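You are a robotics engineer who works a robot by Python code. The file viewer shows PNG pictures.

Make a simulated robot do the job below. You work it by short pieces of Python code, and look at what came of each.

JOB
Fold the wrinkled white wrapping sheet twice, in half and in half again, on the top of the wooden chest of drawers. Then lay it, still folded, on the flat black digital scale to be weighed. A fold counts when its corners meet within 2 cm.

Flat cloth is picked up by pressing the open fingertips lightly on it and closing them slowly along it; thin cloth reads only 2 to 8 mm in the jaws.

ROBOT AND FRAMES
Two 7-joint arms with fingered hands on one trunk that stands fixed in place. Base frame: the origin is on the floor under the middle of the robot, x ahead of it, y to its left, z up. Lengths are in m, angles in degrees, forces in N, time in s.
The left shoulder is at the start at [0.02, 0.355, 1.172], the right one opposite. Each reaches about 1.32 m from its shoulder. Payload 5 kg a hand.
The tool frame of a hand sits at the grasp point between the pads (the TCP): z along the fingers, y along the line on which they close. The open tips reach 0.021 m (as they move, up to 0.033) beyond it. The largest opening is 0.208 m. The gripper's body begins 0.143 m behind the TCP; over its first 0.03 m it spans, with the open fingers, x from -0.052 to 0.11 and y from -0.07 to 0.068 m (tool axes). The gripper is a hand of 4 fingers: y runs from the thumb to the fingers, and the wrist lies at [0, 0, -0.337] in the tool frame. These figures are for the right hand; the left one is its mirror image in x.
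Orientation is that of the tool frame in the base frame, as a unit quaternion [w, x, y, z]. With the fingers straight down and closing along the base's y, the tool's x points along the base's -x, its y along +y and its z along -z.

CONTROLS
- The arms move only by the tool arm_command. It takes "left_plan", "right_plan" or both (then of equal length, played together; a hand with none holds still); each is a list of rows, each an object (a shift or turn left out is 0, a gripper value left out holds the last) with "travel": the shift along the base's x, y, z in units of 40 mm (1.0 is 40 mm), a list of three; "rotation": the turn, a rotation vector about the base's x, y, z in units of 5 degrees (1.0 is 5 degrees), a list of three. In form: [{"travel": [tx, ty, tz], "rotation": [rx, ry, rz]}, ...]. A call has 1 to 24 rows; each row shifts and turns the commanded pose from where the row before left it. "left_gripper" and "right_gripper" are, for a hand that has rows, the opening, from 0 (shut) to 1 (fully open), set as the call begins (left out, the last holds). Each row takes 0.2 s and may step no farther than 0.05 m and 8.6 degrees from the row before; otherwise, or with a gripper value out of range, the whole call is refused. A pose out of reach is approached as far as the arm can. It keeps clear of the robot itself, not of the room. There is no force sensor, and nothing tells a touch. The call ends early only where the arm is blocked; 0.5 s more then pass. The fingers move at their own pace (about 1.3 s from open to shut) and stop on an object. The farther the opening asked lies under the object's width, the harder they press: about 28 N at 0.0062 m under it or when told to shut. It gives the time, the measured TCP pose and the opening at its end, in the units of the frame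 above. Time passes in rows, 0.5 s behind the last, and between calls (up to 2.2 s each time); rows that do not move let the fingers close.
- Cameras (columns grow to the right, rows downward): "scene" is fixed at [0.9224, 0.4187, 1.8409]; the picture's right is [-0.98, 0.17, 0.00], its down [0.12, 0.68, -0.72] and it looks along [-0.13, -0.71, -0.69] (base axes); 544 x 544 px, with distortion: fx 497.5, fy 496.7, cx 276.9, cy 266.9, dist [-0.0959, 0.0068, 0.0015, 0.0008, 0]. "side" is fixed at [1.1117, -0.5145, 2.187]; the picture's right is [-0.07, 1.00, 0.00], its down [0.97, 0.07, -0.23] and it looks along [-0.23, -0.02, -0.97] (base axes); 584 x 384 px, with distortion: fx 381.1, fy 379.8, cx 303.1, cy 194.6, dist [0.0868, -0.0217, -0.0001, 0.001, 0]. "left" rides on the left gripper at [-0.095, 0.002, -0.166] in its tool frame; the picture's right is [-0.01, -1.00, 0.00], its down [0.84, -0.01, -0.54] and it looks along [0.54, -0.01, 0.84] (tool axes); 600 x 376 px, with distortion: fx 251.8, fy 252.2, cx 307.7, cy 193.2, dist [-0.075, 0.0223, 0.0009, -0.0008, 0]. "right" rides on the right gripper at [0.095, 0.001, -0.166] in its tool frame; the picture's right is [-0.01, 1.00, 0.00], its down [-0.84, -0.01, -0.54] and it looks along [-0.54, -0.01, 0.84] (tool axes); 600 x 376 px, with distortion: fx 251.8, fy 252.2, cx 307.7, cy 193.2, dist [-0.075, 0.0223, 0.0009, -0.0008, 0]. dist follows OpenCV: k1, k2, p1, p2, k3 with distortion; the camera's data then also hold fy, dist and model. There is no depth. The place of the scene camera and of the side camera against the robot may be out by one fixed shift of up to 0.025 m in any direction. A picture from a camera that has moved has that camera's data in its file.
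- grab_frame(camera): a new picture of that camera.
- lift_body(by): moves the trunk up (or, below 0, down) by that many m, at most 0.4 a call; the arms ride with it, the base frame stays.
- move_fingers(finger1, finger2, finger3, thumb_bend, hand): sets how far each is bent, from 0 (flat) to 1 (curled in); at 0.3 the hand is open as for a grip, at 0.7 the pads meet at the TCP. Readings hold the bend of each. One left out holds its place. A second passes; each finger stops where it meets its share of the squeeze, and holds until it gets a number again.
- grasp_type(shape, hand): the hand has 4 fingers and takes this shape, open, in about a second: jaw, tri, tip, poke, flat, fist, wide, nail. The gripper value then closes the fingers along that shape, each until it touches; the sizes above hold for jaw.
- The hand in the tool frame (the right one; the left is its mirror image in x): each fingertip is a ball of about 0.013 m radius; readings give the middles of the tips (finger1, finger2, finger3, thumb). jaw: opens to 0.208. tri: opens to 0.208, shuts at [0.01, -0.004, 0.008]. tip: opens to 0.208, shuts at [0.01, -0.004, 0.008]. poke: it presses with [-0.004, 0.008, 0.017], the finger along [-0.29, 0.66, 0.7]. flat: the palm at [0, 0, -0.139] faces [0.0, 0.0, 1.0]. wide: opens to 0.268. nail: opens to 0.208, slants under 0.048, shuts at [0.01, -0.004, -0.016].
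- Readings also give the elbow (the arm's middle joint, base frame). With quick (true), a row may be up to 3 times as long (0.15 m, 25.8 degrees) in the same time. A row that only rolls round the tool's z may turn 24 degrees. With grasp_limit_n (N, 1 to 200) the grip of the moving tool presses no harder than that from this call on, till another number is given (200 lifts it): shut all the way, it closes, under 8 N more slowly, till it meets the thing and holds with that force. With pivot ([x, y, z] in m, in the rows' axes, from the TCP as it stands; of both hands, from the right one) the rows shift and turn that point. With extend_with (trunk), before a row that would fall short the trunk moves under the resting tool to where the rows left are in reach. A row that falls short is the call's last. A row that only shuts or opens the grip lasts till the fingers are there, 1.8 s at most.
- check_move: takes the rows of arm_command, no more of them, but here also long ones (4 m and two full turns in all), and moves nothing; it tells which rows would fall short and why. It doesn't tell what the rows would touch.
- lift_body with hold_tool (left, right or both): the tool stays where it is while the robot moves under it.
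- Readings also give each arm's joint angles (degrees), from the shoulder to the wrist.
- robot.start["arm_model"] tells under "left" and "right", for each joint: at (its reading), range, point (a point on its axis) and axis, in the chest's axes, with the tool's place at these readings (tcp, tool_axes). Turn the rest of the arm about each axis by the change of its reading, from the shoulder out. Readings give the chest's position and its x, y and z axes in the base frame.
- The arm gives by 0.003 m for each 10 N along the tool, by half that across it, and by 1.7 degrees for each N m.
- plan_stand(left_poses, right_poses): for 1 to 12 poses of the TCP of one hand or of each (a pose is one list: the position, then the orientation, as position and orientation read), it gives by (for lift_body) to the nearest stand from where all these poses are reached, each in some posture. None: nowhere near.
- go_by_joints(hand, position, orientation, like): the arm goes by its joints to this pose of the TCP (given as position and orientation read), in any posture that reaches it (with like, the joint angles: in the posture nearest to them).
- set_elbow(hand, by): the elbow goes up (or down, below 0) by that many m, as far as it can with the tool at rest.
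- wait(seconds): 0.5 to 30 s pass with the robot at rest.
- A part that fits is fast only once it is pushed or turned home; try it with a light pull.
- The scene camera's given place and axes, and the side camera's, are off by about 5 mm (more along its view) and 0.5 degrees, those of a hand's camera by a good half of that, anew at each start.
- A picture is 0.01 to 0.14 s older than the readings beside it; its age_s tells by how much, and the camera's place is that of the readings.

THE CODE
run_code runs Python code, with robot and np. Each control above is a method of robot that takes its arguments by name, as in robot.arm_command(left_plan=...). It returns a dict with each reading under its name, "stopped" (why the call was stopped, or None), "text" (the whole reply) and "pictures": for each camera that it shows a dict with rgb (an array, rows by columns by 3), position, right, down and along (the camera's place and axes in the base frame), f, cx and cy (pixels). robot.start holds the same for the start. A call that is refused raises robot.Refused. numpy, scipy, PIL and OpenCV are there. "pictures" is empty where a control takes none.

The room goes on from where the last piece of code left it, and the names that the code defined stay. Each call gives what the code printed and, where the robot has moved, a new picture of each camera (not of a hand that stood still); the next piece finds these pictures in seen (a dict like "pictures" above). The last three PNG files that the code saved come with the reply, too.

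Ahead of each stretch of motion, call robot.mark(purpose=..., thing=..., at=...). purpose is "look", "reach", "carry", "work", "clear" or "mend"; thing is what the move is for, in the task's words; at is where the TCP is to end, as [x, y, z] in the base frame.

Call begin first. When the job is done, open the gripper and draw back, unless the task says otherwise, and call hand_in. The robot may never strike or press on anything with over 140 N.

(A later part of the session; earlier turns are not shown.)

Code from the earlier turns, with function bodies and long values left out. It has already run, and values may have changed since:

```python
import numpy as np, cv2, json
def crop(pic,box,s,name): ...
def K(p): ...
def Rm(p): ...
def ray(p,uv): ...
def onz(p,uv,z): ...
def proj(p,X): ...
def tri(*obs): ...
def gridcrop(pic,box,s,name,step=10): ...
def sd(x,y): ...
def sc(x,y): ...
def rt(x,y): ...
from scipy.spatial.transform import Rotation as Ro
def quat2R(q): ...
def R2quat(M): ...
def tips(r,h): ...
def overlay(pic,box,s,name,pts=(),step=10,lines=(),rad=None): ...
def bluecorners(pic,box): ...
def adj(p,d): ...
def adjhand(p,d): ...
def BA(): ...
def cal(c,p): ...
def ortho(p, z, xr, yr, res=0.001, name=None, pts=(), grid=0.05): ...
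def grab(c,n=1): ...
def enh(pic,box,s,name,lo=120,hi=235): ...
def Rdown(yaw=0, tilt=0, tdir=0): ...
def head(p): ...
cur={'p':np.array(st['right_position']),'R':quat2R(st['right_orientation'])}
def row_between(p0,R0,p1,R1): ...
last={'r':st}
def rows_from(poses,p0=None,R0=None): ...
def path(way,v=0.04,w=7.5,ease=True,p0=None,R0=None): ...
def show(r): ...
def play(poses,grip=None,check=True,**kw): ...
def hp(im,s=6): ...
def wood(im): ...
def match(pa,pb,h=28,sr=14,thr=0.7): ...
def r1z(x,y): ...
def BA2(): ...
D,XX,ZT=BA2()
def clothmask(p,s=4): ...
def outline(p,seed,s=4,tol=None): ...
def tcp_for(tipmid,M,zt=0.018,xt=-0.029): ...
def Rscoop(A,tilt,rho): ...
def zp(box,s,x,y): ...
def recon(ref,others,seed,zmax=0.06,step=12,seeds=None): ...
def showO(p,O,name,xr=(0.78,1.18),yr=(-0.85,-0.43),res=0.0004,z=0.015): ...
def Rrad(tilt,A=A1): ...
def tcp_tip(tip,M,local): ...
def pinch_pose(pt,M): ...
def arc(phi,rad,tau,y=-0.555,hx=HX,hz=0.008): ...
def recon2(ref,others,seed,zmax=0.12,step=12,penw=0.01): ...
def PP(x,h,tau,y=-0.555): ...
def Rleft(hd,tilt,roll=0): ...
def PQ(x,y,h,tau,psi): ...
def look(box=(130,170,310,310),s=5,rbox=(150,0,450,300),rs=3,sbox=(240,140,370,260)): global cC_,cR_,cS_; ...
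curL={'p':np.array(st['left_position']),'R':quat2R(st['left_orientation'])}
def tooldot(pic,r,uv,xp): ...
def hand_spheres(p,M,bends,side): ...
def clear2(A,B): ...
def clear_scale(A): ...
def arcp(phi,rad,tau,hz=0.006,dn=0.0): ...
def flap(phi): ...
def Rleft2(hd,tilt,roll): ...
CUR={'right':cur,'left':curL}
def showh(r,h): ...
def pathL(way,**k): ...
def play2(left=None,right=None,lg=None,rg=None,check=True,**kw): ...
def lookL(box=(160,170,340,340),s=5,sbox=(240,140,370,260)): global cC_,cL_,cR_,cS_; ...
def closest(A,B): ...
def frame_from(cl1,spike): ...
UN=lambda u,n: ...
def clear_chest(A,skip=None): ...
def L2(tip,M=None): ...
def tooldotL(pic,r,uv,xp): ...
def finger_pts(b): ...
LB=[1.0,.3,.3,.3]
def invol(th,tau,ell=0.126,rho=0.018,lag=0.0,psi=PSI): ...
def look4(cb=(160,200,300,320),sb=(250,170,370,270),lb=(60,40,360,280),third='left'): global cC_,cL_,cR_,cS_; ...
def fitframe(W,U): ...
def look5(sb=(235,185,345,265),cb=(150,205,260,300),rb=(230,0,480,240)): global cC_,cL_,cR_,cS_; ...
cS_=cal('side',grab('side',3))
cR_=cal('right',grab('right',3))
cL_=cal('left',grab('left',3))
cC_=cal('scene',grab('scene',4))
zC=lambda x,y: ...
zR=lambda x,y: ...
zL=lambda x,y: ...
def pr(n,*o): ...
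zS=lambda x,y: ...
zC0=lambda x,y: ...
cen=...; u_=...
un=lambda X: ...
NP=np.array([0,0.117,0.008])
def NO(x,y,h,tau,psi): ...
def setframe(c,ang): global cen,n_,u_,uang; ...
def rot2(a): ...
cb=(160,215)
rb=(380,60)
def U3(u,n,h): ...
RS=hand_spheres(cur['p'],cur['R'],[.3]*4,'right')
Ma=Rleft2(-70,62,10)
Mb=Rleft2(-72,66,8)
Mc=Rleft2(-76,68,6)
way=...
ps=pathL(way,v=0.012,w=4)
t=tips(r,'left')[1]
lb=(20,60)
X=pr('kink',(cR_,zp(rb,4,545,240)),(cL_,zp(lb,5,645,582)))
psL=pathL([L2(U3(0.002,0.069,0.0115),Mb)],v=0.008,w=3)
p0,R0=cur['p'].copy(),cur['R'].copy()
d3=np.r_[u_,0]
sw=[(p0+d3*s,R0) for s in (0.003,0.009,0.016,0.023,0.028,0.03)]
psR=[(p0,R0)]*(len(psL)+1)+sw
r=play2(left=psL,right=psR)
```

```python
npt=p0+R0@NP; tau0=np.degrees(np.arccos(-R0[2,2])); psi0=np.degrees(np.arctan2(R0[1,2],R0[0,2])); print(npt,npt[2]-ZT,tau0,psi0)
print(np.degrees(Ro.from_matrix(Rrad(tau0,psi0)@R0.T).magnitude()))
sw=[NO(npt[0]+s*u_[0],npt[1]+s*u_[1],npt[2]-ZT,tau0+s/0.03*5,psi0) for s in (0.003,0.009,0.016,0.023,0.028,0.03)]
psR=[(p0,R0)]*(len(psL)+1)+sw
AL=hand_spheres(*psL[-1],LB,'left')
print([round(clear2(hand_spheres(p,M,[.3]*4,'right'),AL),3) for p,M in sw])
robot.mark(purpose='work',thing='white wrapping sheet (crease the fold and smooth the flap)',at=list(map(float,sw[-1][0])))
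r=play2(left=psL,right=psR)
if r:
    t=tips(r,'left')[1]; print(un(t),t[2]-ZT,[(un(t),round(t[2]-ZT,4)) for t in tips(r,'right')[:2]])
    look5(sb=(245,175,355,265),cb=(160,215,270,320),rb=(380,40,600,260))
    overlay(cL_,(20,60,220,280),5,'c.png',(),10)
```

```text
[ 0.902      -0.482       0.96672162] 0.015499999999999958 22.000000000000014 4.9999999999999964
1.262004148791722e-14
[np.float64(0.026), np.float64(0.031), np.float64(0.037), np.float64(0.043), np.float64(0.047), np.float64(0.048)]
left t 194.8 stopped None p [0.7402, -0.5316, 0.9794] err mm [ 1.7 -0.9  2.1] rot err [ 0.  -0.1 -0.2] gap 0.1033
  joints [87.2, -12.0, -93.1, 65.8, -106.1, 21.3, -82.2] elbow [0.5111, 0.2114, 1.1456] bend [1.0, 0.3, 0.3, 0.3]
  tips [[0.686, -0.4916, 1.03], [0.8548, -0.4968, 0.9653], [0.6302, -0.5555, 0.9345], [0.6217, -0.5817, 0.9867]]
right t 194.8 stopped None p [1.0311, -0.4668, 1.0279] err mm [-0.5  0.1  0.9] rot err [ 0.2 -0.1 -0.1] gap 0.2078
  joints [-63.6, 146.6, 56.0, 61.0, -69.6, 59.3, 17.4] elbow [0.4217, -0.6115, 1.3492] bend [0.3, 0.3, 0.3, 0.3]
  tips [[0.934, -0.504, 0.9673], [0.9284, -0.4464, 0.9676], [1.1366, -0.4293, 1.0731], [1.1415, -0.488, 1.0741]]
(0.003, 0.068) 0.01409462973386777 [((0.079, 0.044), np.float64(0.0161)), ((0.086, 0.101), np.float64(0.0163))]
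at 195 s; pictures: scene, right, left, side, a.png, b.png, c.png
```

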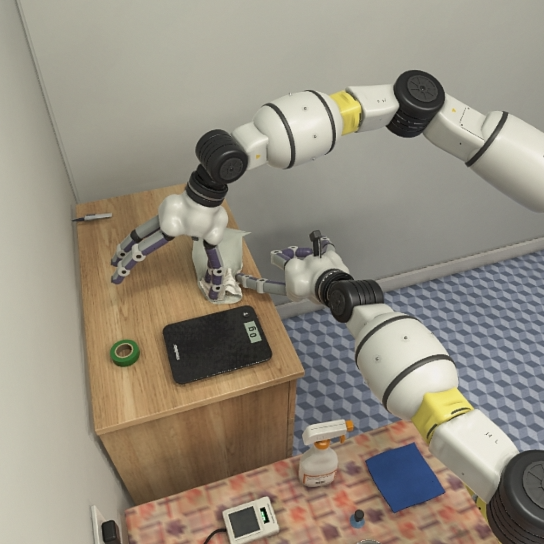

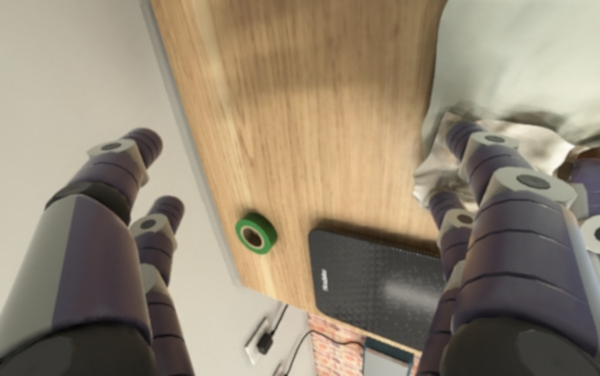

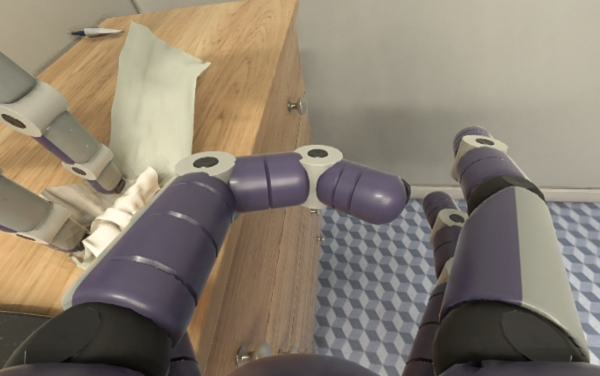

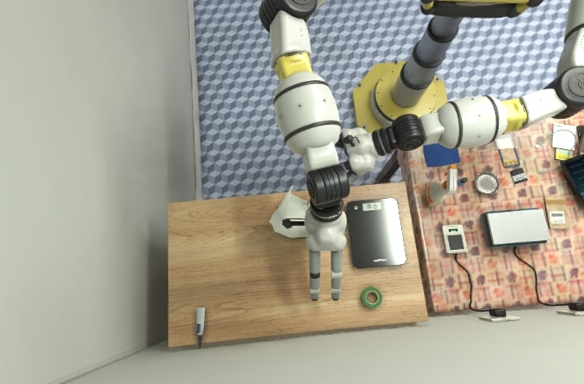

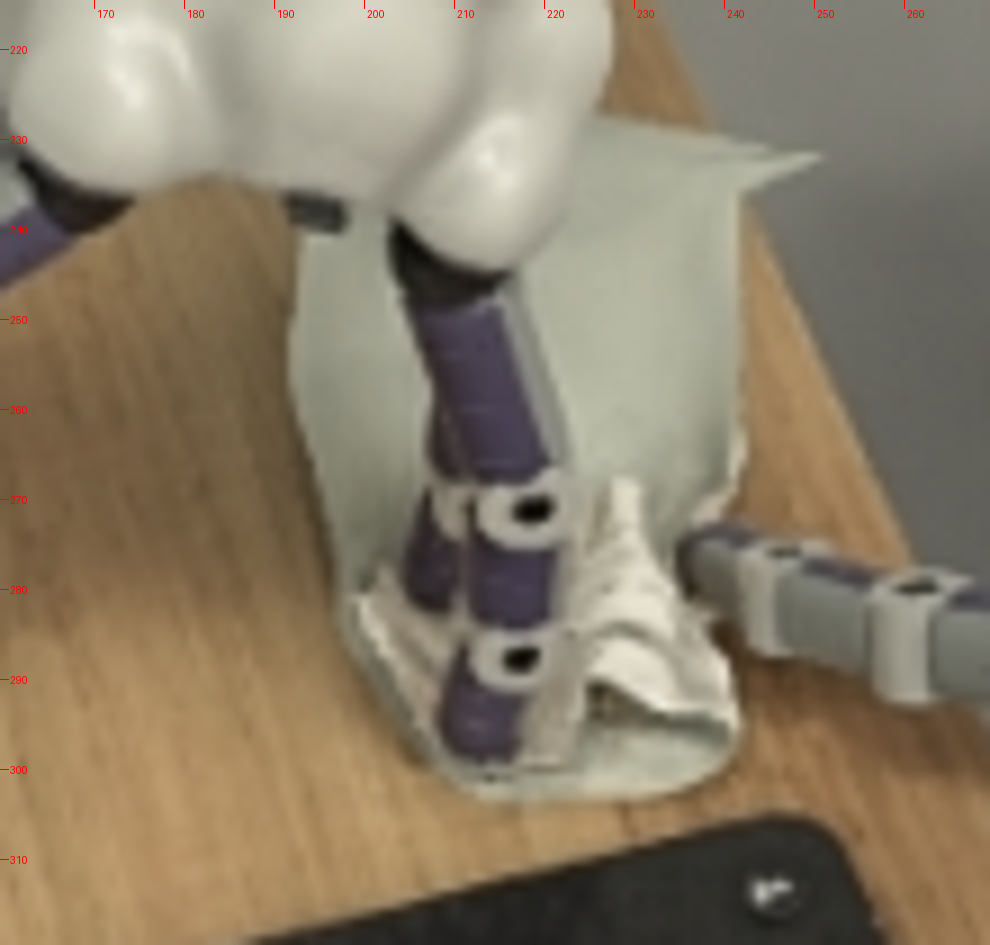

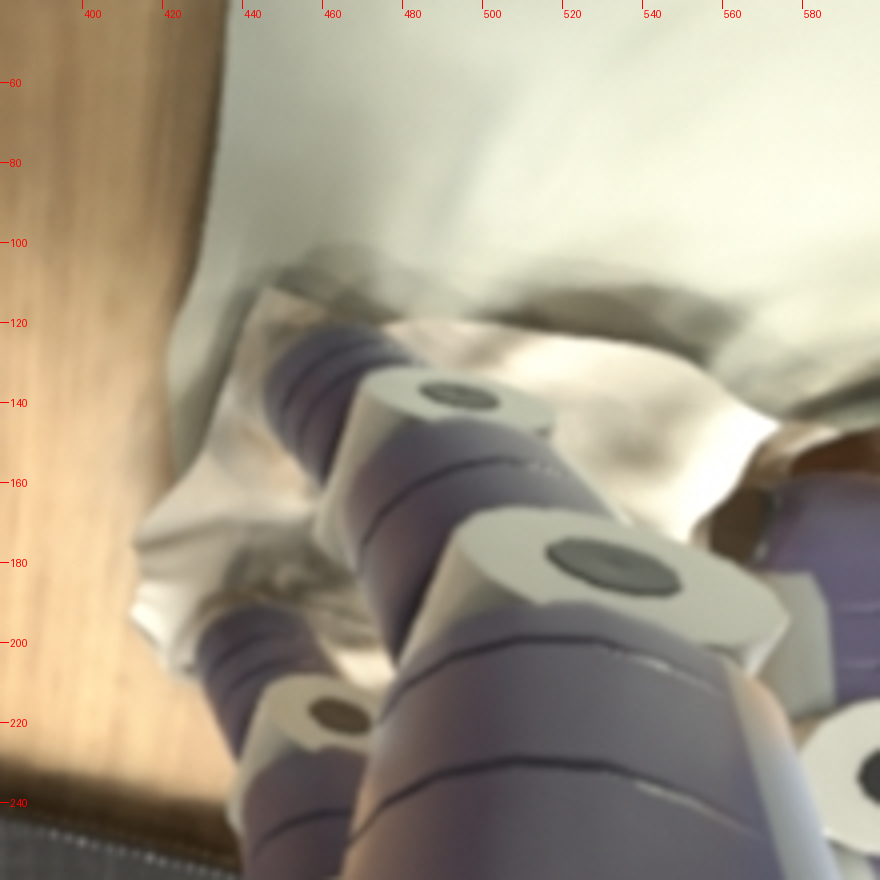

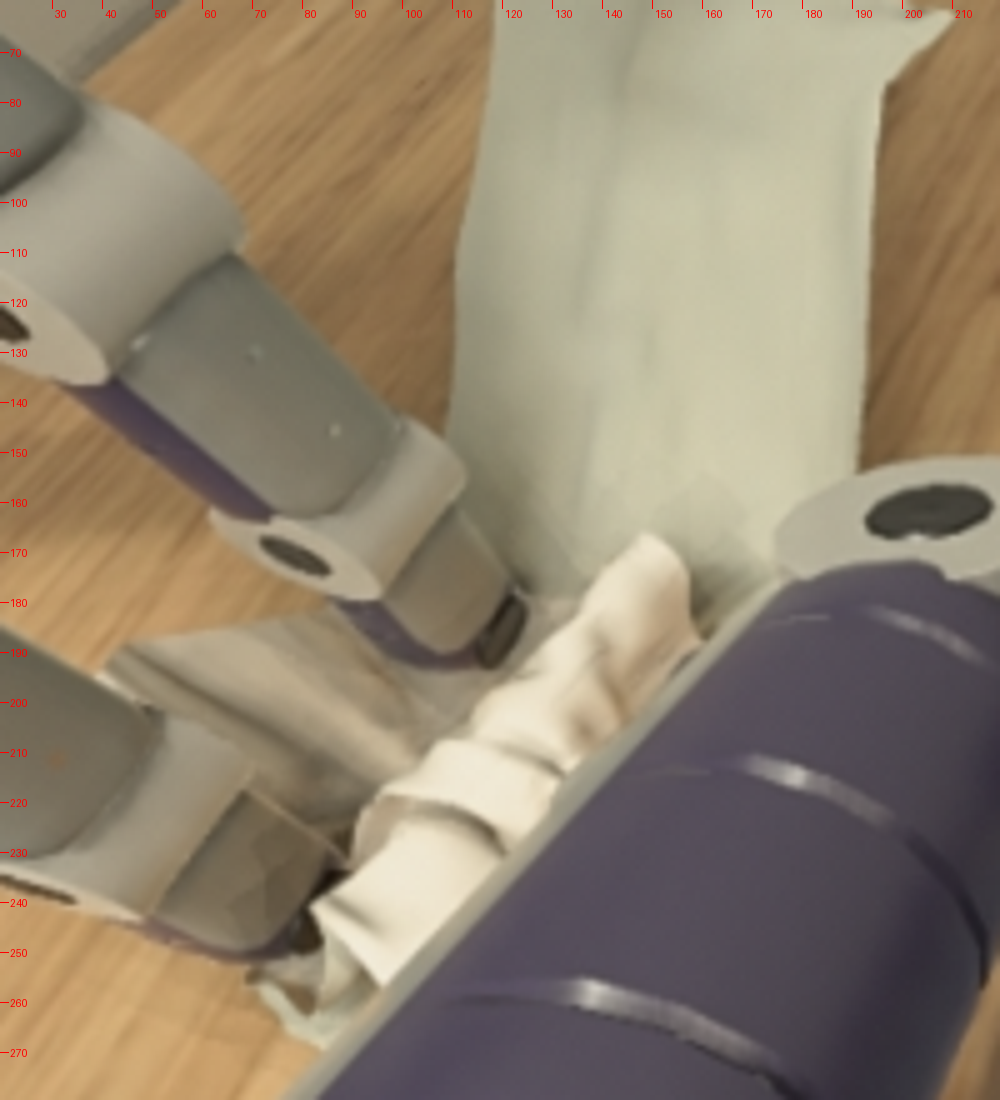

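```python
rb=(380,40)
overlay(cR_,(390,100,500,230),8,'b.png',(),10)
overlay(cC_,(190,255,255,310),16,'a.png',(),5)
overlay(cS_,(260,180,330,250),12,'c.png',(),10)
X=pr('spike',(cC_,zp(cb,9,825,156)),(cL_,zp(lb,5,955,15)));print(un(X))
X=pr('kink',(cC_,zp(cb,9,622,478)),(cR_,zp(rb,4,775,425)),(cL_,zp(lb,5,648,535)));print(un(X))
X=pr('flap right corner',(cC_,zp(cb,9,388,562)),(cR_,zp(rb,4,265,288)));print(un(X))
X=pr('lump1',(cC_,zp(cb,9,368,590)),(cR_,zp(rb,4,133,540)),(cL_,zp(lb,5,128,643)));print(un(X))
X=pr('lump2',(cC_,zp(cb,9,357,600)),(cR_,zp(rb,4,130,610)),(cL_,zp(lb,5,100,675)));print(un(X))
```

```text
spike [ 0.814 -0.575  1.045] h 93 [[-0.0, 0.1], [0.1, -0.4]]
(-0.053, -0.0)
kink [ 0.88  -0.519  0.981] h 30 [[0.4, 0.1], [-1.6, -0.4], [-0.5, -0.6]]
(0.023, 0.04)
flap right corner [ 0.95  -0.519  0.959] h 8 [[-0.5, 0.1], [1.7, 0.3]]
(0.092, 0.026)
lump1 [ 0.957 -0.477  0.99 ] h 38 [[-1.2, 0.4], [4.0, 1.6], [0.5, -0.9]]
(0.108, 0.065)
lump2 [ 0.956 -0.468  0.993] h 42 [[0.5, 0.7], [2.1, -3.2], [-5.6, -1.0]]
(0.109, 0.074)
at 195 s; pictures: b.png, a.png, c.png
```

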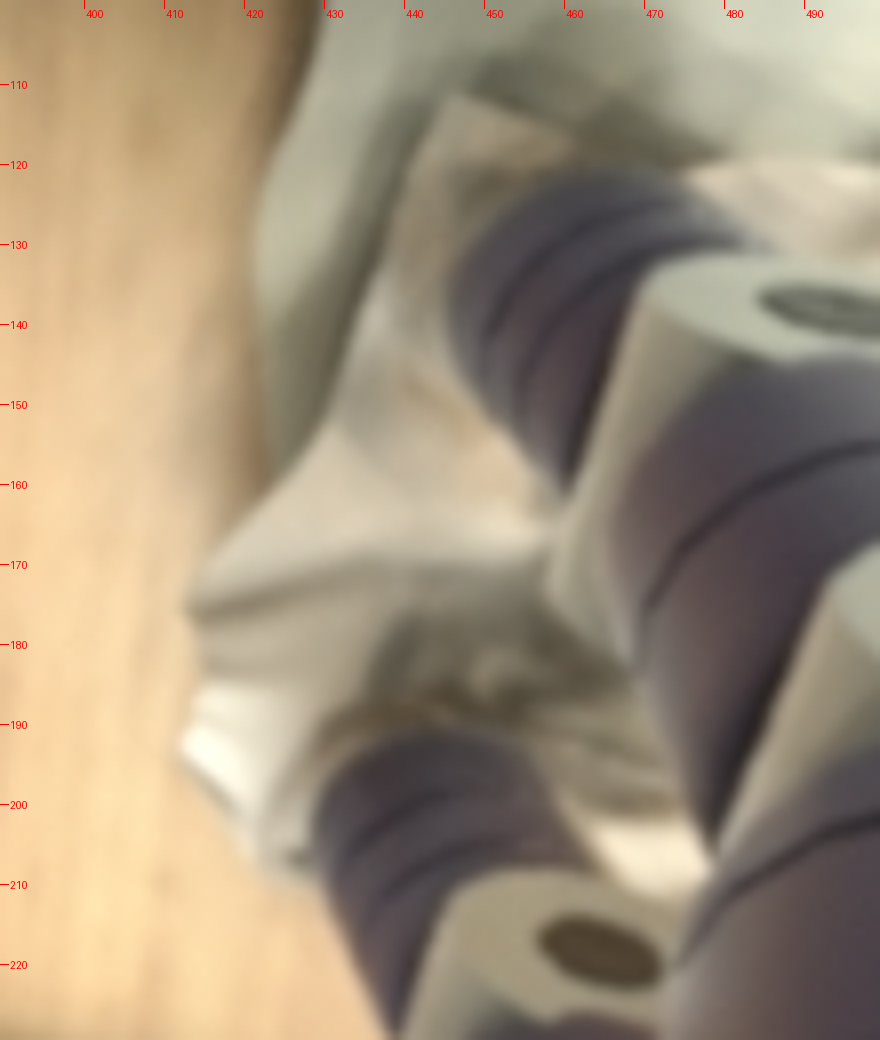

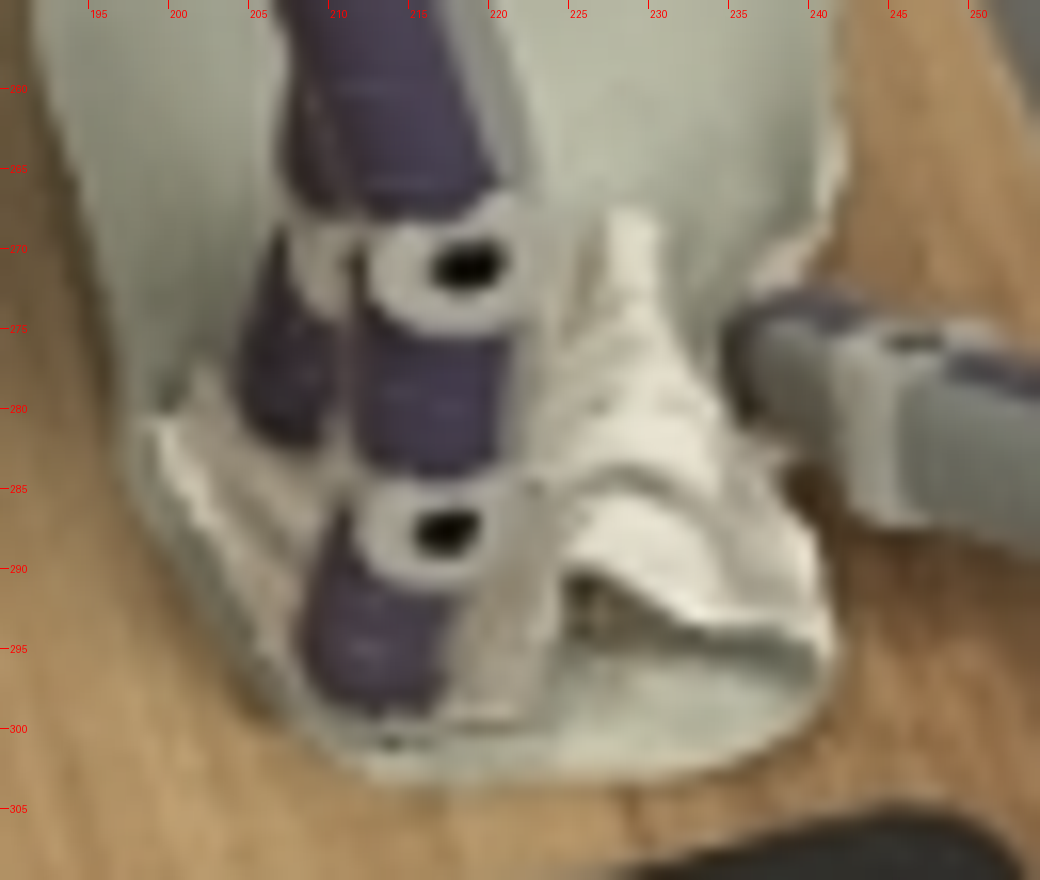

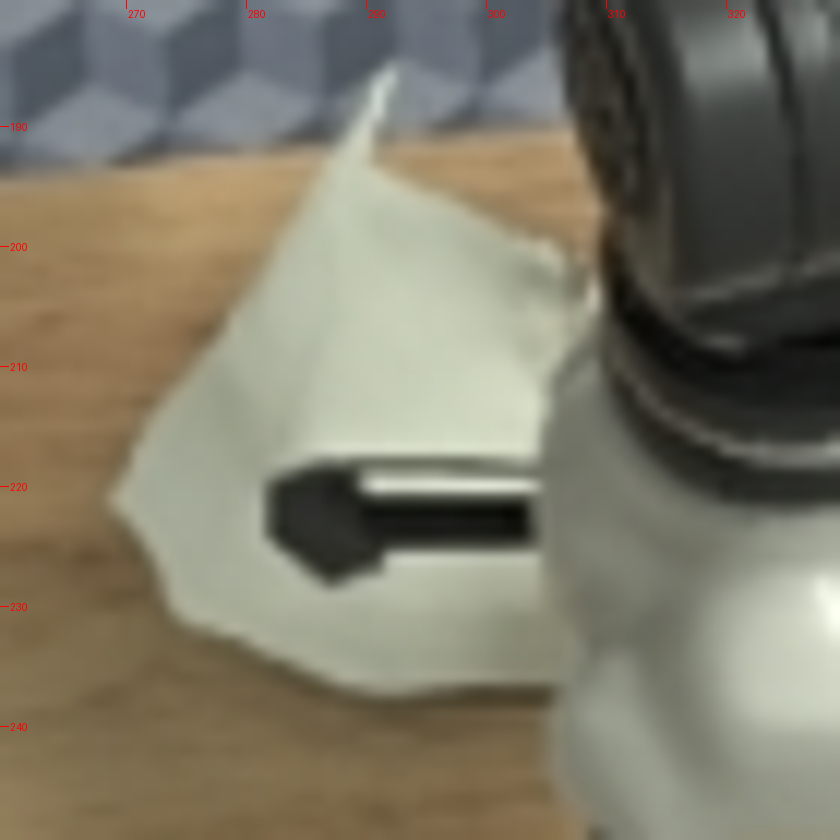

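```python
sb=(190,255)
pts={}
for nm,px,h in [('elbowtip',(385,785),0.003),('left edge mid',(600,785),0.003),('left edge 2',(740,760),0.005),('crease left',(835,680),0.012),('K2',(300,735),0.003),('edge',(215,640),0.003),('C',(125,480),0.003),('bump',(540,730),0.006),('flap left edge',(390,745),0.006)]:
    X=np.ravel(onz(cC_,zp(sb,16,*px),ZT+h)); pts[nm]=X; print(nm,X.round(3),un(X))
X=np.ravel(onz(cR_,(421,128),ZT+0.003)); print('C right cam',X.round(3),un(X))
X=pr('hump left',(cC_,zp(sb,16,580,572)),(cL_,zp(lb,5,313,905)));print(un(X))
X=pr('hump mid',(cC_,zp(sb,16,590,465)),(cL_,zp(lb,5,385,793)));print(un(X))
sbs=(260,180)
cC2=cC_
overlay(cC_,(175,205,260,310),9,'a.png',(),10)
overlay(cL_,(90,10,230,130),7,'b.png',(),10)
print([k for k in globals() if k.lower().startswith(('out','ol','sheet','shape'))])
```

```text
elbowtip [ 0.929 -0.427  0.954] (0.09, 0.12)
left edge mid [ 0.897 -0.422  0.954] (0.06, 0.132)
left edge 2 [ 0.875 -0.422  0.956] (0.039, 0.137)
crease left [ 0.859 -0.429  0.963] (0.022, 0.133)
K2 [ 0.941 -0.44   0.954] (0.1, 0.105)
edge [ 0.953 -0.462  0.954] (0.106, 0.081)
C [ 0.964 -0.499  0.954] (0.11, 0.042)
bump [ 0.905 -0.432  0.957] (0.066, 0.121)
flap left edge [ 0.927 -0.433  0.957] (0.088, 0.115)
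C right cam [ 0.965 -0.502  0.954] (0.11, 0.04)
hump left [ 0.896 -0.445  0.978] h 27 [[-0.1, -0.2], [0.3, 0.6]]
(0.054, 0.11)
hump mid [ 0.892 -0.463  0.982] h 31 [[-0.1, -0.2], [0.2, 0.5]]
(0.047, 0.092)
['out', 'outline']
at 195 s; pictures: a.png, b.png
```

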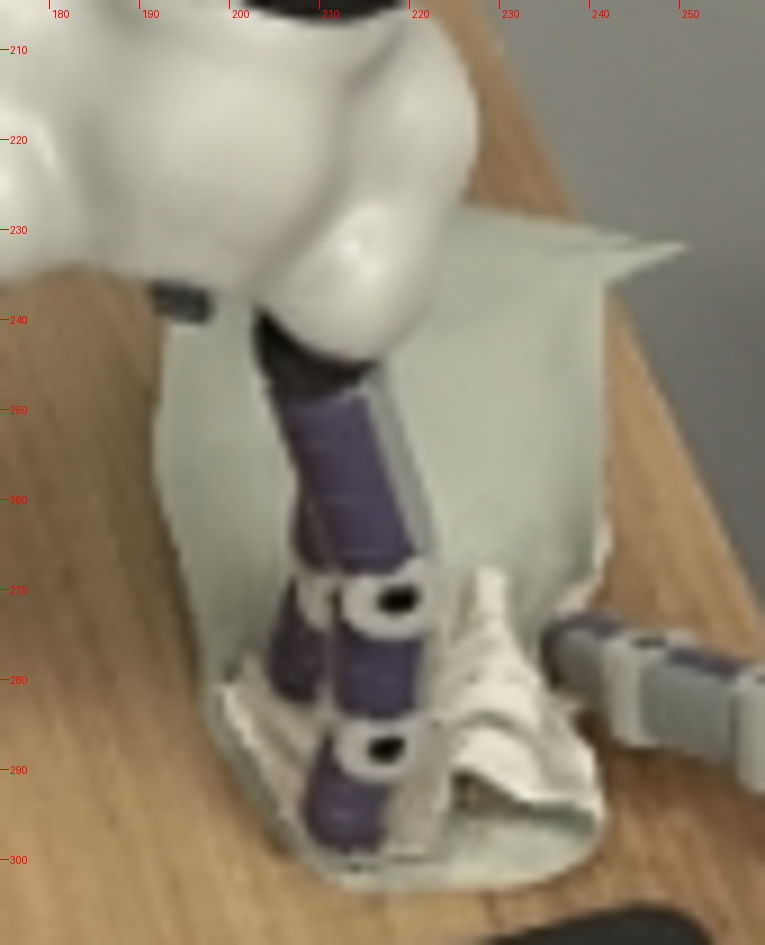

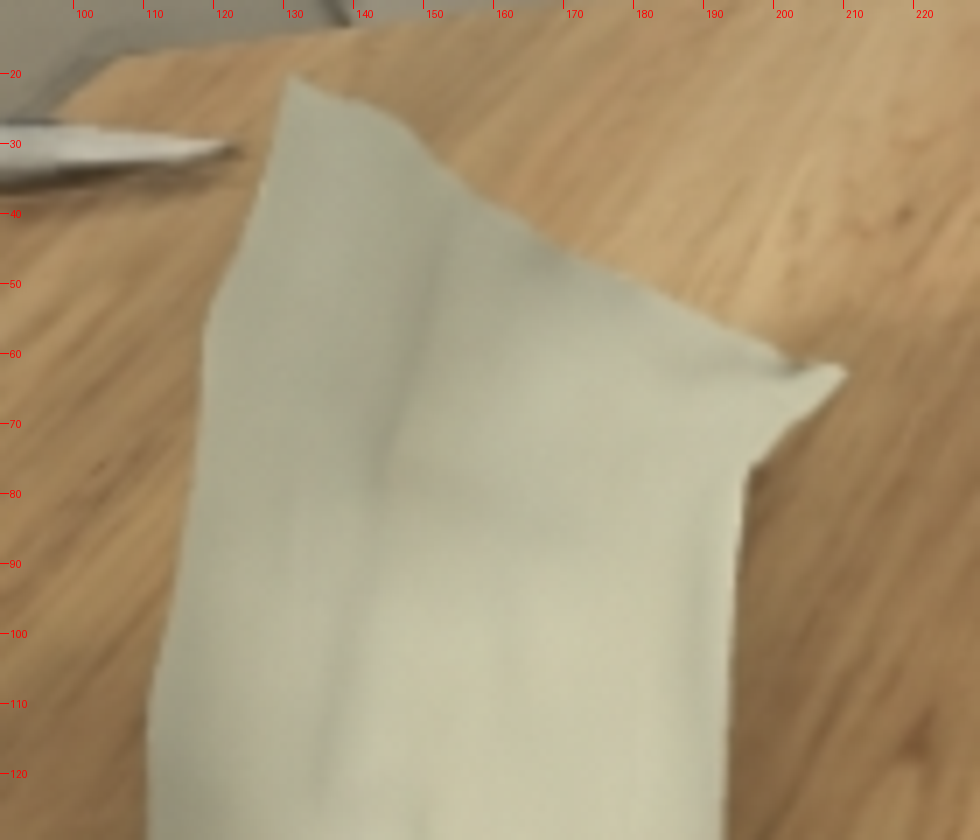

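```python
cen_old,uang_old=cen.copy(),uang
setframe(UN(-0.0136,0.0337),uang-23); print(cen,uang)
print({k:un(v) for k,v in pts.items()})
print([un(t) for t in tips(last['r'],'right')[:2]],un(tips(last['r'],'left')[1]))
RS=hand_spheres(cur['p'],cur['R'],[.3]*4,'right')
for M,nm in [(Mc,'76/68/6'),(Mb,'72/66/8'),(Rleft2(-68,66,8),'68/66/8'),(Rleft2(-64,68,8),'64/68/8')]:
    print(nm)
    for q in [(0.034,0.095,0.046),(0.034,0.095,0.02),(0.044,0.066,0.048),(0.044,0.066,0.02),(0.046,0.036,0.048),(0.046,0.036,0.02),(0.005,0.036,0.016)]:
        P=L2(U3(*q),M); A=hand_spheres(P[0],P[1],LB,'left')
        t=robot.check_move(left_plan=rows_from([P],curL['p'],curL['R']))['text']
        print(q,U3(*q).round(3),'R',round(clear2(A,RS),3),'scale',round(clear_scale(A),3),'chest',round(clear_chest(A,1),3),t[:21] if t.startswith('every') else t[:130])
```

```text
[ 0.84539505 -0.5335555 ] -10.854770342346342
{'elbowtip': (0.062, 0.12), 'left edge mid': (0.029, 0.119), 'left edge 2': (0.008, 0.115), 'crease left': (-0.006, 0.105), 'K2': (0.076, 0.11), 'edge': (0.092, 0.09), 'C': (0.11, 0.056), 'bump': (0.039, 0.111), 'flap left edge': (0.062, 0.115)}
[(0.081, 0.046), (0.065, 0.101)] (0.002, 0.038)
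76/68/6
(0.034, 0.095, 0.046) [ 0.897 -0.447  0.997] R -0.009 scale 0.027 chest 0.07 every row is in reach
(0.034, 0.095, 0.02) [ 0.897 -0.447  0.971] R 0.002 scale 0.003 chest 0.044 every row is in reach
(0.044, 0.066, 0.048) [ 0.901 -0.477  0.999] R -0.009 scale 0.04 chest 0.072 every row is in reach
(0.044, 0.066, 0.02) [ 0.901 -0.477  0.971] R -0.002 scale 0.014 chest 0.044 every row is in reach
(0.046, 0.036, 0.048) [ 0.897 -0.507  0.999] R -0.005 scale 0.049 chest 0.072 every row is in reach
(0.046, 0.036, 0.02) [ 0.897 -0.507  0.971] R 0.006 scale 0.024 chest 0.044 every row is in reach
(0.005, 0.036, 0.016) [ 0.857 -0.499  0.967] R 0.043 scale 0.024 chest 0.048 every row is in reach
72/66/8
(0.034, 0.095, 0.046) [ 0.897 -0.447  0.997] R -0.009 scale 0.029 chest 0.073 every row is in reach
(0.034, 0.095, 0.02) [ 0.897 -0.447  0.971] R 0.002 scale 0.005 chest 0.047 every row is in reach
(0.044, 0.066, 0.048) [ 0.901 -0.477  0.999] R -0.007 scale 0.043 chest 0.075 every row is in reach
(0.044, 0.066, 0.02) [ 0.901 -0.477  0.971] R -0.001 scale 0.017 chest 0.047 every row is in reach
(0.046, 0.036, 0.048) [ 0.897 -0.507  0.999] R -0.005 scale 0.053 chest 0.076 every row is in reach
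(0.046, 0.036, 0.02) [ 0.897 -0.507  0.971] R 0.006 scale 0.029 chest 0.048 every row is in reach
(0.005, 0.036, 0.016) [ 0.857 -0.499  0.967] R 0.043 scale 0.029 chest 0.055 every row is in reach
68/66/8
(0.034, 0.095, 0.046) [ 0.897 -0.447  0.997] R -0.009 scale 0.03 chest 0.074 every row is in reach
(0.034, 0.095, 0.02) [ 0.897 -0.447  0.971] R 0.002 scale 0.006 chest 0.048 every row is in reach
(0.044, 0.066, 0.048) [ 0.901 -0.477  0.999] R -0.005 scale 0.043 chest 0.076 every row is in reach
(0.044, 0.066, 0.02) [ 0.901 -0.477  0.971] R 0.001 scale 0.018 chest 0.048 every row is in reach
(0.046, 0.036, 0.048) [ 0.897 -0.507  0.999] R -0.005 scale 0.055 chest 0.076 left hand would fall short: row 1 (row 1: the arm would meet the robot's body; short by 0.009 m and 1.0 degrees; no clear posture 
(0.046, 0.036, 0.02) [ 0.897 -0.507  0.971] R 0.006 scale 0.032 chest 0.049 left hand would fall short: row 1 (row 1: the arm would meet the robot's body; short by 0.009 m and 1.0 degrees; no clear posture 
(0.005, 0.036, 0.016) [ 0.857 -0.499  0.967] R 0.043 scale 0.033 chest 0.061 every row is in reach
64/68/8
(0.034, 0.095, 0.046) [ 0.897 -0.447  0.997] R -0.009 scale 0.028 chest 0.069 every row is in reach
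(0.034, 0.095, 0.02) [ 0.897 -0.447  0.971] R 0.002 scale 0.004 chest 0.043 every row is in reach
(0.044, 0.066, 0.048) [ 0.901 -0.477  0.999] R -0.003 scale 0.042 chest 0.071 every row is in reach
(0.044, 0.066, 0.02) [ 0.901 -0.477  0.971] R 0.003 scale 0.016 chest 0.044 every row is in reach
(0.046, 0.036, 0.048) [ 0.897 -0.507  0.999] R -0.005 scale 0.054 chest 0.073 left hand would fall short: row 1 (row 1: the arm would meet the robot's body; short by 0.017 m and 2.0 degrees; no clear posture 
(0.046, 0.036, 0.02) [ 0.897 -0.507  0.971] R 0.006 scale 0.033 chest 0.046 left hand would fall short: row 1 (row 1: the arm would meet the robot's body; short by 0.015 m and 2.0 degrees; no clear posture 
(0.005, 0.036, 0.016) [ 0.857 -0.499  0.967] R 0.043 scale 0.036 chest 0.063 every row is in reach
at 195 s; pictures: scene, side
```

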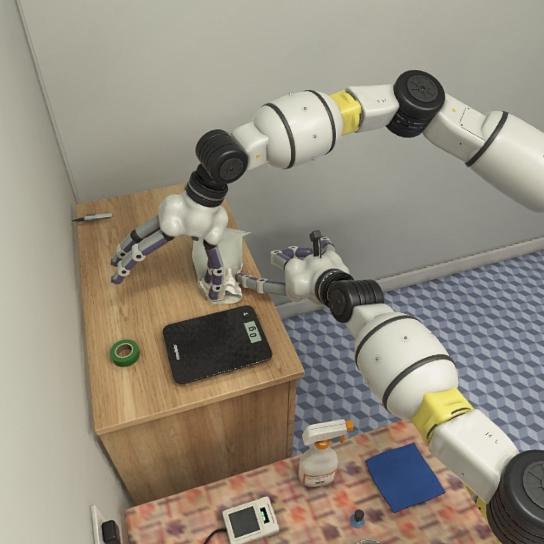

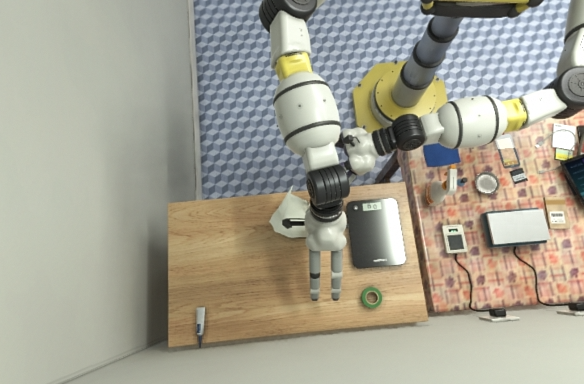

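```python
npt=cur['p']+cur['R']@NP
up=[NO(npt[0]-0.001,npt[1],h,27-k,5-k) for h,k in ((0.022,0),(0.038,1),(0.056,2),(0.07,4))]
tl=tips(last['r'],'left')[1]
upL=pathL([L2(tl+[-0.008,0.002,0.014],Mb),L2([0.80,-0.455,ZT+0.055],Mb)],v=0.025,w=4)
print(len(upL))
PQ1=PQ(*UN(0.062,0.07),0.075,2,uang)
robot.mark(purpose='work',thing='white wrapping sheet (shift the fingers to smooth the flap)',at=list(map(float,PQ1[0])))
ps=path([PQ1],v=0.03,w=6,p0=up[-1][0],R0=up[-1][1])
print(len(ps),robot.check_move(right_plan=rows_from(up+ps))['text'][:100])
r=play2(left=upL,right=up)
look5(sb=(245,175,355,265),cb=(160,205,270,320),rb=(340,40,600,280))
overlay(cL_,(60,40,260,260),5,'c.png',(),10)
```

```text
5
6 right hand would fall short: row 4 (row 4: joint 1, 2 at its end (1 is at the shoulder); short by 0.
NOT IN REACH right hand would fall short: row 4 (row 4: joint 1, 2 at its end (1 is at the shoulder); short by 0.011 m and 3.0 degrees; another posture of the arm reaches the last pose; with extend_with the robot looks for a place from which the rows are in reach)
left fingertips at the last pose, as now bent (base frame): [[0.632, -0.451, 1.071], [0.801, -0.456, 1.007], [0.576, -0.514, 0.977], [0.568, -0.54, 1.029]]
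right fingertips at the last pose, as now bent (base frame): [[0.931, -0.504, 1.021], [0.93, -0.447, 1.021], [1.146, -0.443, 1.111], [1.147, -0.502, 1.112]]
at 195 s; pictures: scene, side, a.png, b.png, c.png
```

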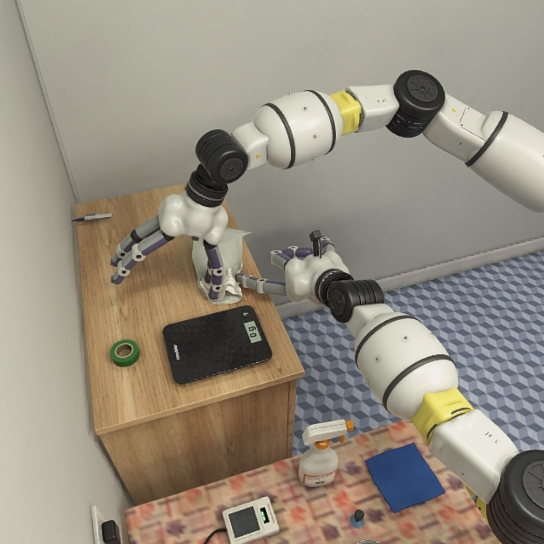

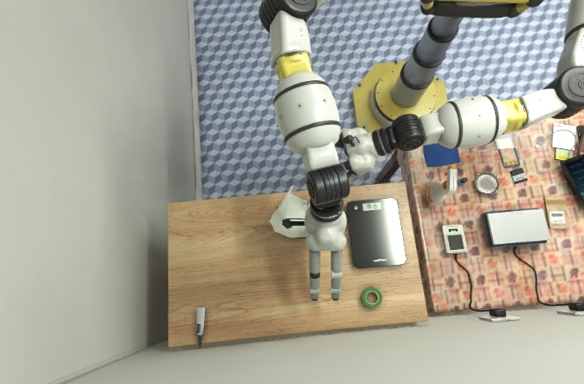

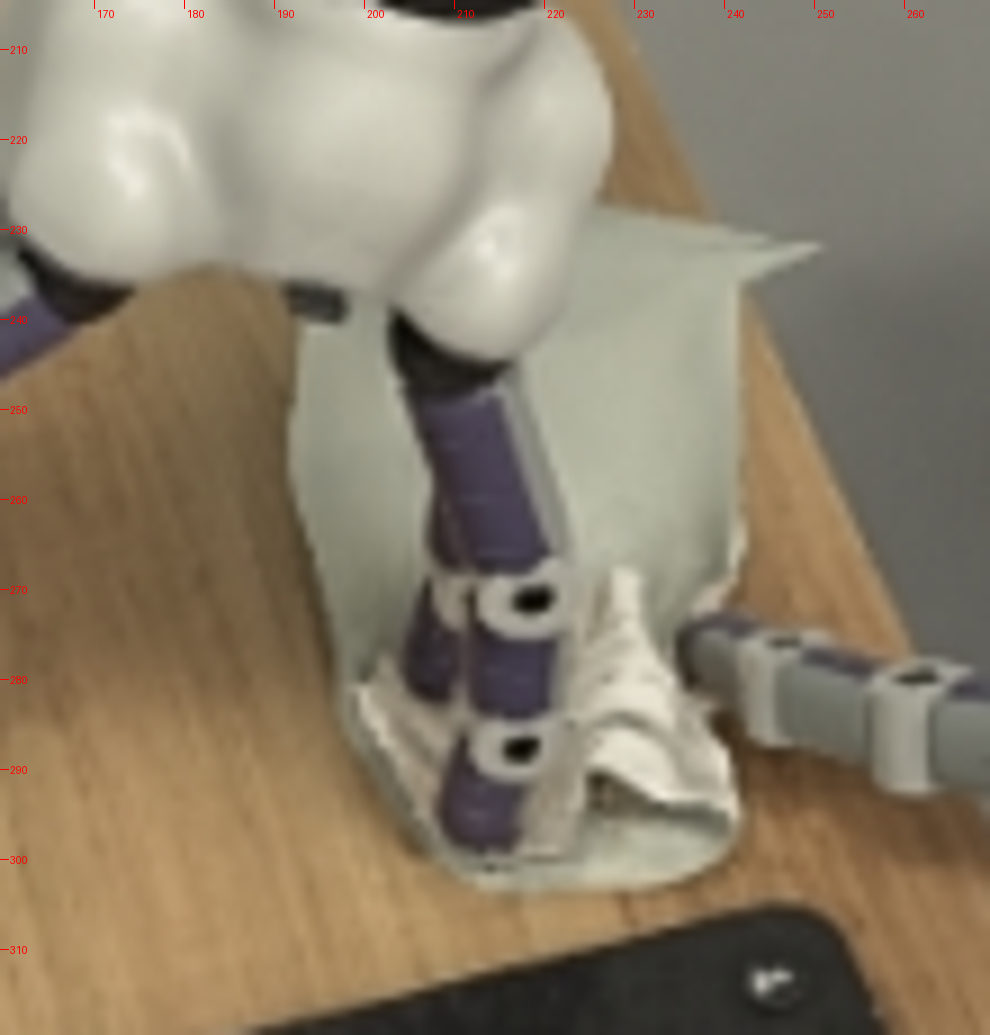

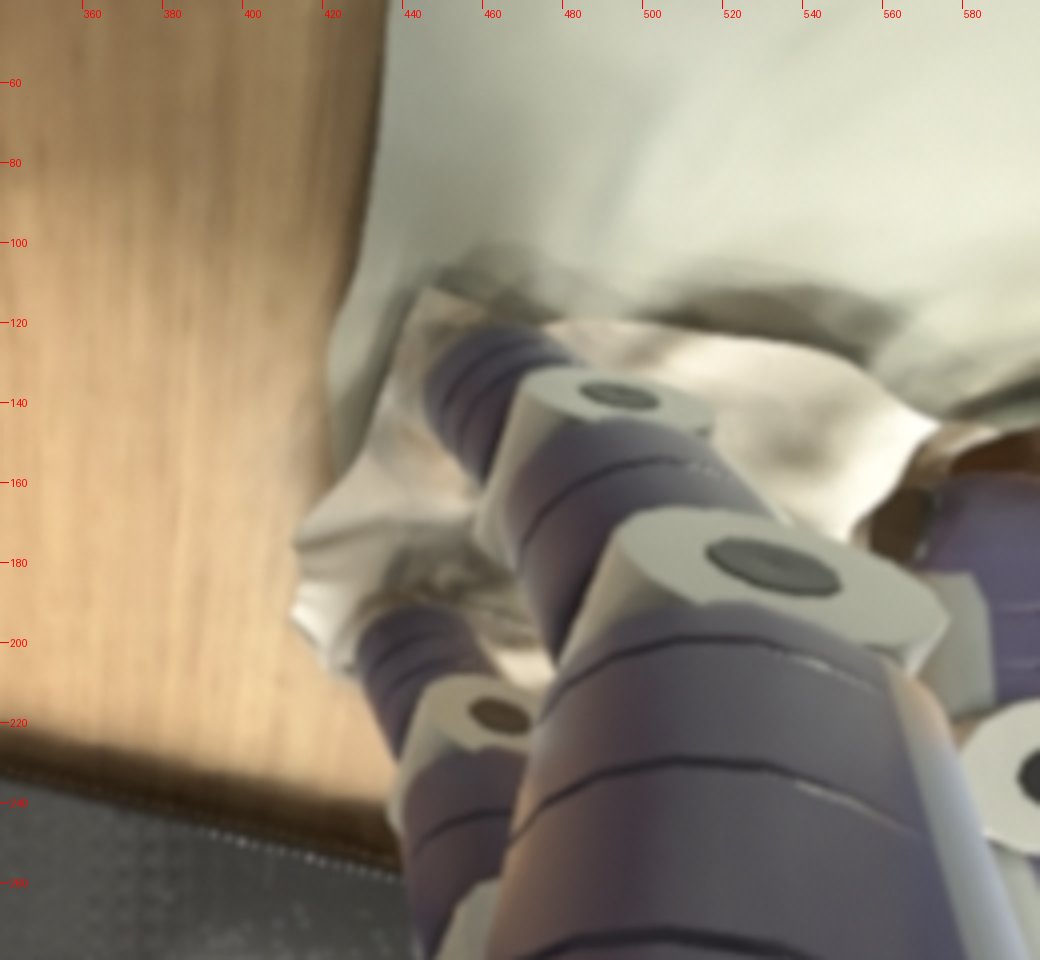

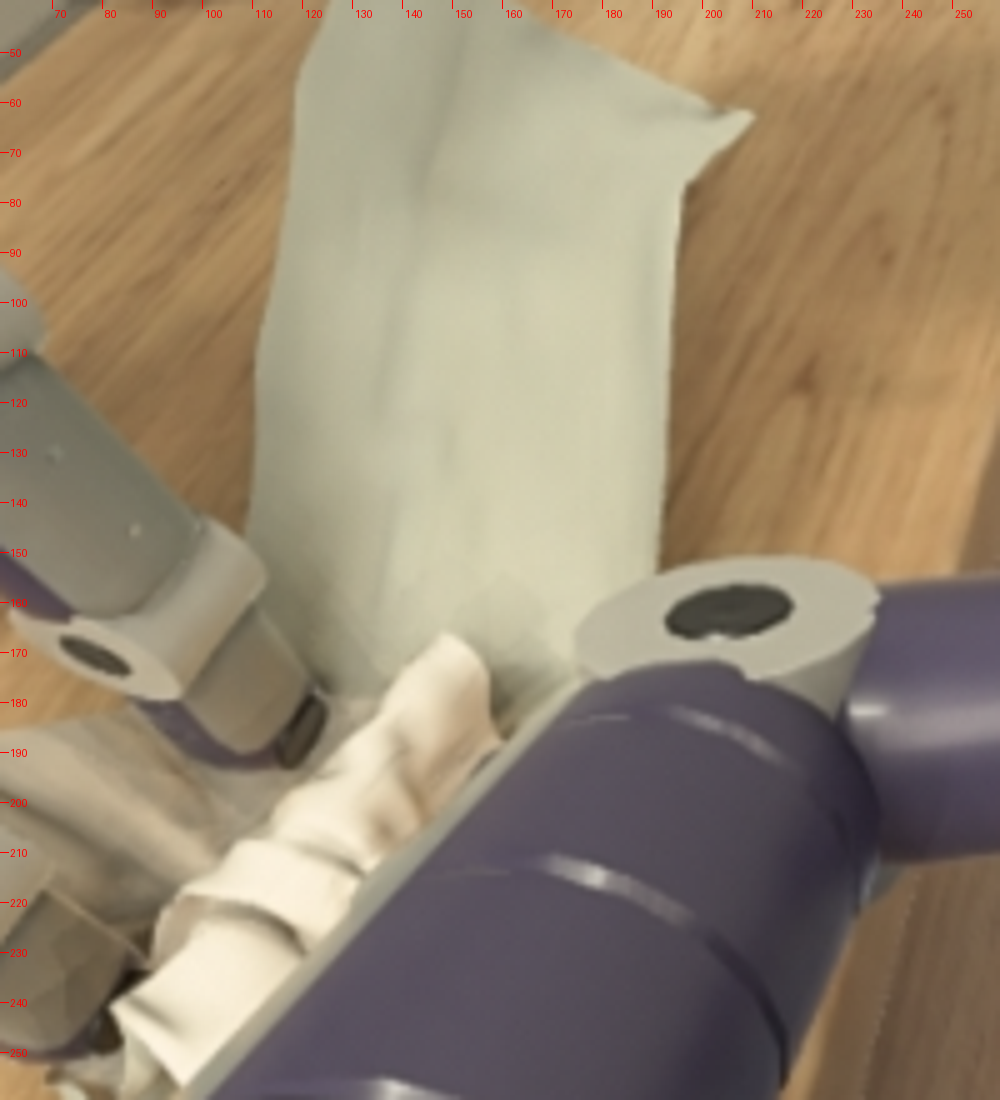

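```python
up=[NO(npt[0]-0.001*k,npt[1],h,27,5-k) for h,k in ((0.022,0),(0.038,1),(0.056,2),(0.07,4))]
ps=path([PQ1],v=0.03,w=6,p0=up[-1][0],R0=up[-1][1])
t=robot.check_move(right_plan=rows_from(up+ps))['text']; print(len(ps),t[:200])
if t.startswith('every'):
    r=play2(left=upL,right=up)
    look5(sb=(245,175,355,265),cb=(160,205,270,320),rb=(340,40,600,280))
    overlay(cL_,(60,40,260,260),5,'c.png',(),10)
```

```text
6 right hand would fall short: row 7, 8, 9 (row 7: joint 1, 2 at its end (1 is at the shoulder); short by 0.009 m and 3.0 degrees; another posture of the arm reaches the last pose; with extend_with the
at 195 s; pictures: scene, side
```

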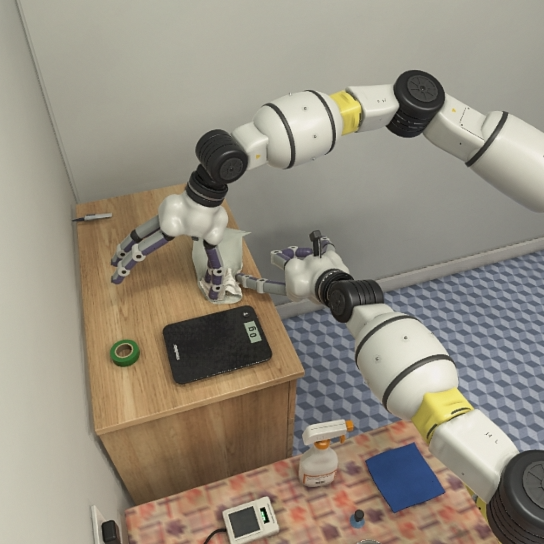

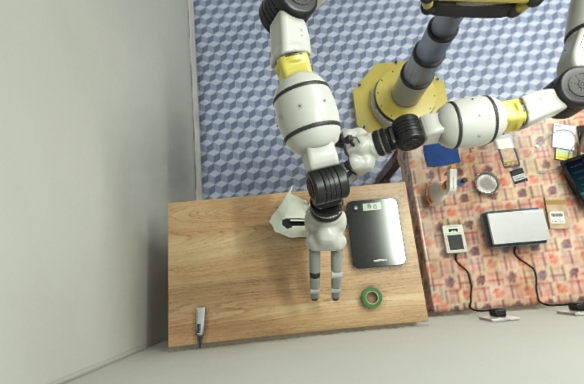

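```python
def reach(P,h='right',via=None):
    ps=(via or [])+[P]
    t=robot.check_move(**{h+'_plan':rows_from(ps,CUR[h]['p'],CUR[h]['R'])})['text']
    return t.startswith('every') or (('row %d'%len(ps)) not in t.split('(')[0] and (', %d'%len(ps)) not in t.split('(')[0]),t
for (x,y) in [(0.92,-0.476),(0.90,-0.476),(0.88,-0.476),(0.86,-0.5)]:
    for h in (0.016,0.05,0.075):
        ok=[tau for tau in (-4,0,3,6,9,12,16) if reach(PQ(x,y,h,tau,-11))[0]]
        print(x,y,h,ok)
P=PQ(0.92,-0.476,0.075,0,-11); Q=PQ(0.92,-0.476,0.016,-3,-11)
print(robot.plan_stand(right_poses=[list(map(float,np.r_[X[0],R2quat(X[1])])) for X in (P,Q)])['text'])
print({k:v for k,v in last['r'].items() if 'chest' in k or 'trunk' in k or 'body' in k})
```

```text
0.92 -0.476 0.016 [6, 9, 12, 16]
0.92 -0.476 0.05 [6, 9, 12, 16]
0.92 -0.476 0.075 [6, 9, 12, 16]
0.9 -0.476 0.016 [3, 6, 9, 12, 16]
0.9 -0.476 0.05 [3, 6, 9, 12, 16]
0.9 -0.476 0.075 [3, 6, 9, 12, 16]
0.88 -0.476 0.016 [0, 3, 6, 9, 12, 16]
0.88 -0.476 0.05 [0, 3, 6, 9, 12, 16]
0.88 -0.476 0.075 [0, 3, 6, 9, 12, 16]
0.86 -0.5 0.016 [-4, 0, 3, 6, 9, 12, 16]
0.86 -0.5 0.05 [-4, 0, 3, 6, 9, 12, 16]
0.86 -0.5 0.075 [-4, 0, 3, 6, 9, 12, 16]
by: None
{'trunk travel left (down, up)': [-0.55, 0.071], 'chest position': [0.0008, 0.0005, 1.1716], 'chest axes': [[1.0, 0.0, -0.0016], [0.0, 1.0, -0.0002], [0.0016, 0.0002, 1.0]]}
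at 195 s; pictures: scene, side
```

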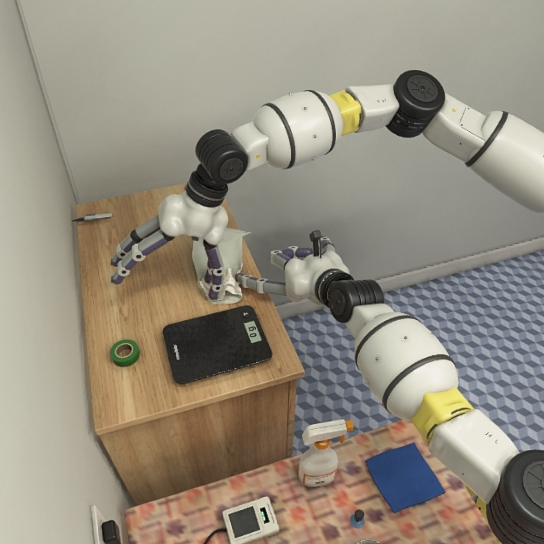

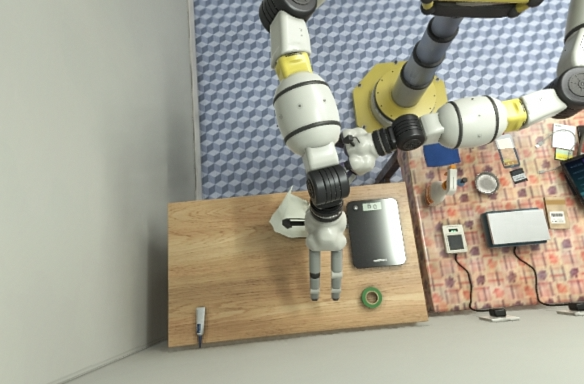

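```python
def edge_x(y): return 0.7512+(-0.202-y)*0.1653
tl=tips(last['r'],'left')[1]
Md=Rleft2(-78,78,4)
upL=pathL([L2(tl+[-0.006,0.004,0.012],Mb),L2([0.825,-0.45,ZT+0.05],Mb),L2([0.79,-0.355,ZT+0.055],Md)],v=0.035,w=5)
print(len(upL),min(clear_scale(hand_spheres(p,M,LB,'left')) for p,M in upL),min(clear_chest(hand_spheres(p,M,LB,'left'),1) for p,M in upL))
print(upL[-1][0], upL[-1][0]-0.337*Md[:,2])
# turn plan
uT=-80.6; uvec=np.array([np.cos(np.radians(uT)),np.sin(np.radians(uT))]); nvec=np.array([-uvec[1],uvec[0]])
cenT=np.array([edge_x(-0.535),-0.535])+0.014*nvec-0.075*uvec
npt=cur['p']+cur['R']@NP; q=np.array(un(npt)); pT=cenT+q[0]*uvec+q[1]*nvec; dpsi=uT-uang
print(cenT,q,pT,dpsi)
def ease(n):
    w=np.ones(n); w[0]=w[-1]=0.5; return np.cumsum(w)/w.sum()
turn=[NO(*(npt[:2]+(pT-npt[:2])*s),0.0155,27-9*s,5+dpsi*s) for s in ease(15)]
print(robot.check_move(right_plan=rows_from(turn))['text'][:300])
robot.mark(purpose='clear',thing='white wrapping sheet (left finger off the crease)',at=list(map(float,upL[-1][0])))
r=play2(left=upL)
look5(sb=(245,175,355,265),cb=(160,205,270,320),rb=(340,40,600,280))
```

```text
7 0.03044705708269617 0.06751650917806042
[ 0.67312757 -0.37625635  1.02819894] [ 0.60459244 -0.05382394  1.09826518]
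[ 0.80780746 -0.45872052] [0.073 0.073] [ 0.89175003 -0.5188175 ] -69.74522965765365
every row is in reach
right fingertips at the last pose, as now bent (base frame): [[0.866, -0.531, 0.966], [0.918, -0.506, 0.966], [1.014, -0.708, 1.038], [0.96, -0.733, 1.039]]
left t 196.9 stopped None p [0.6732, -0.3771, 1.0283] err mm [ 0.1 -0.8  0.1] rot err [-0.1 -0.  -0. ] gap 0.1033
  joints [80.6, 10.3, -87.4, 94.9, -123.2, 15.0, -69.5] elbow [0.5209, 0.4086, 1.0893] bend [1.0, 0.3, 0.3, 0.3]
  tips [[0.6233, -0.3228, 1.0691], [0.7898, -0.3555, 1.0066], [0.5608, -0.4013, 0.9901], [0.5513, -0.4148, 1.0468]]
at 197 s; pictures: scene, left, side, a.png, b.png, c.png
```

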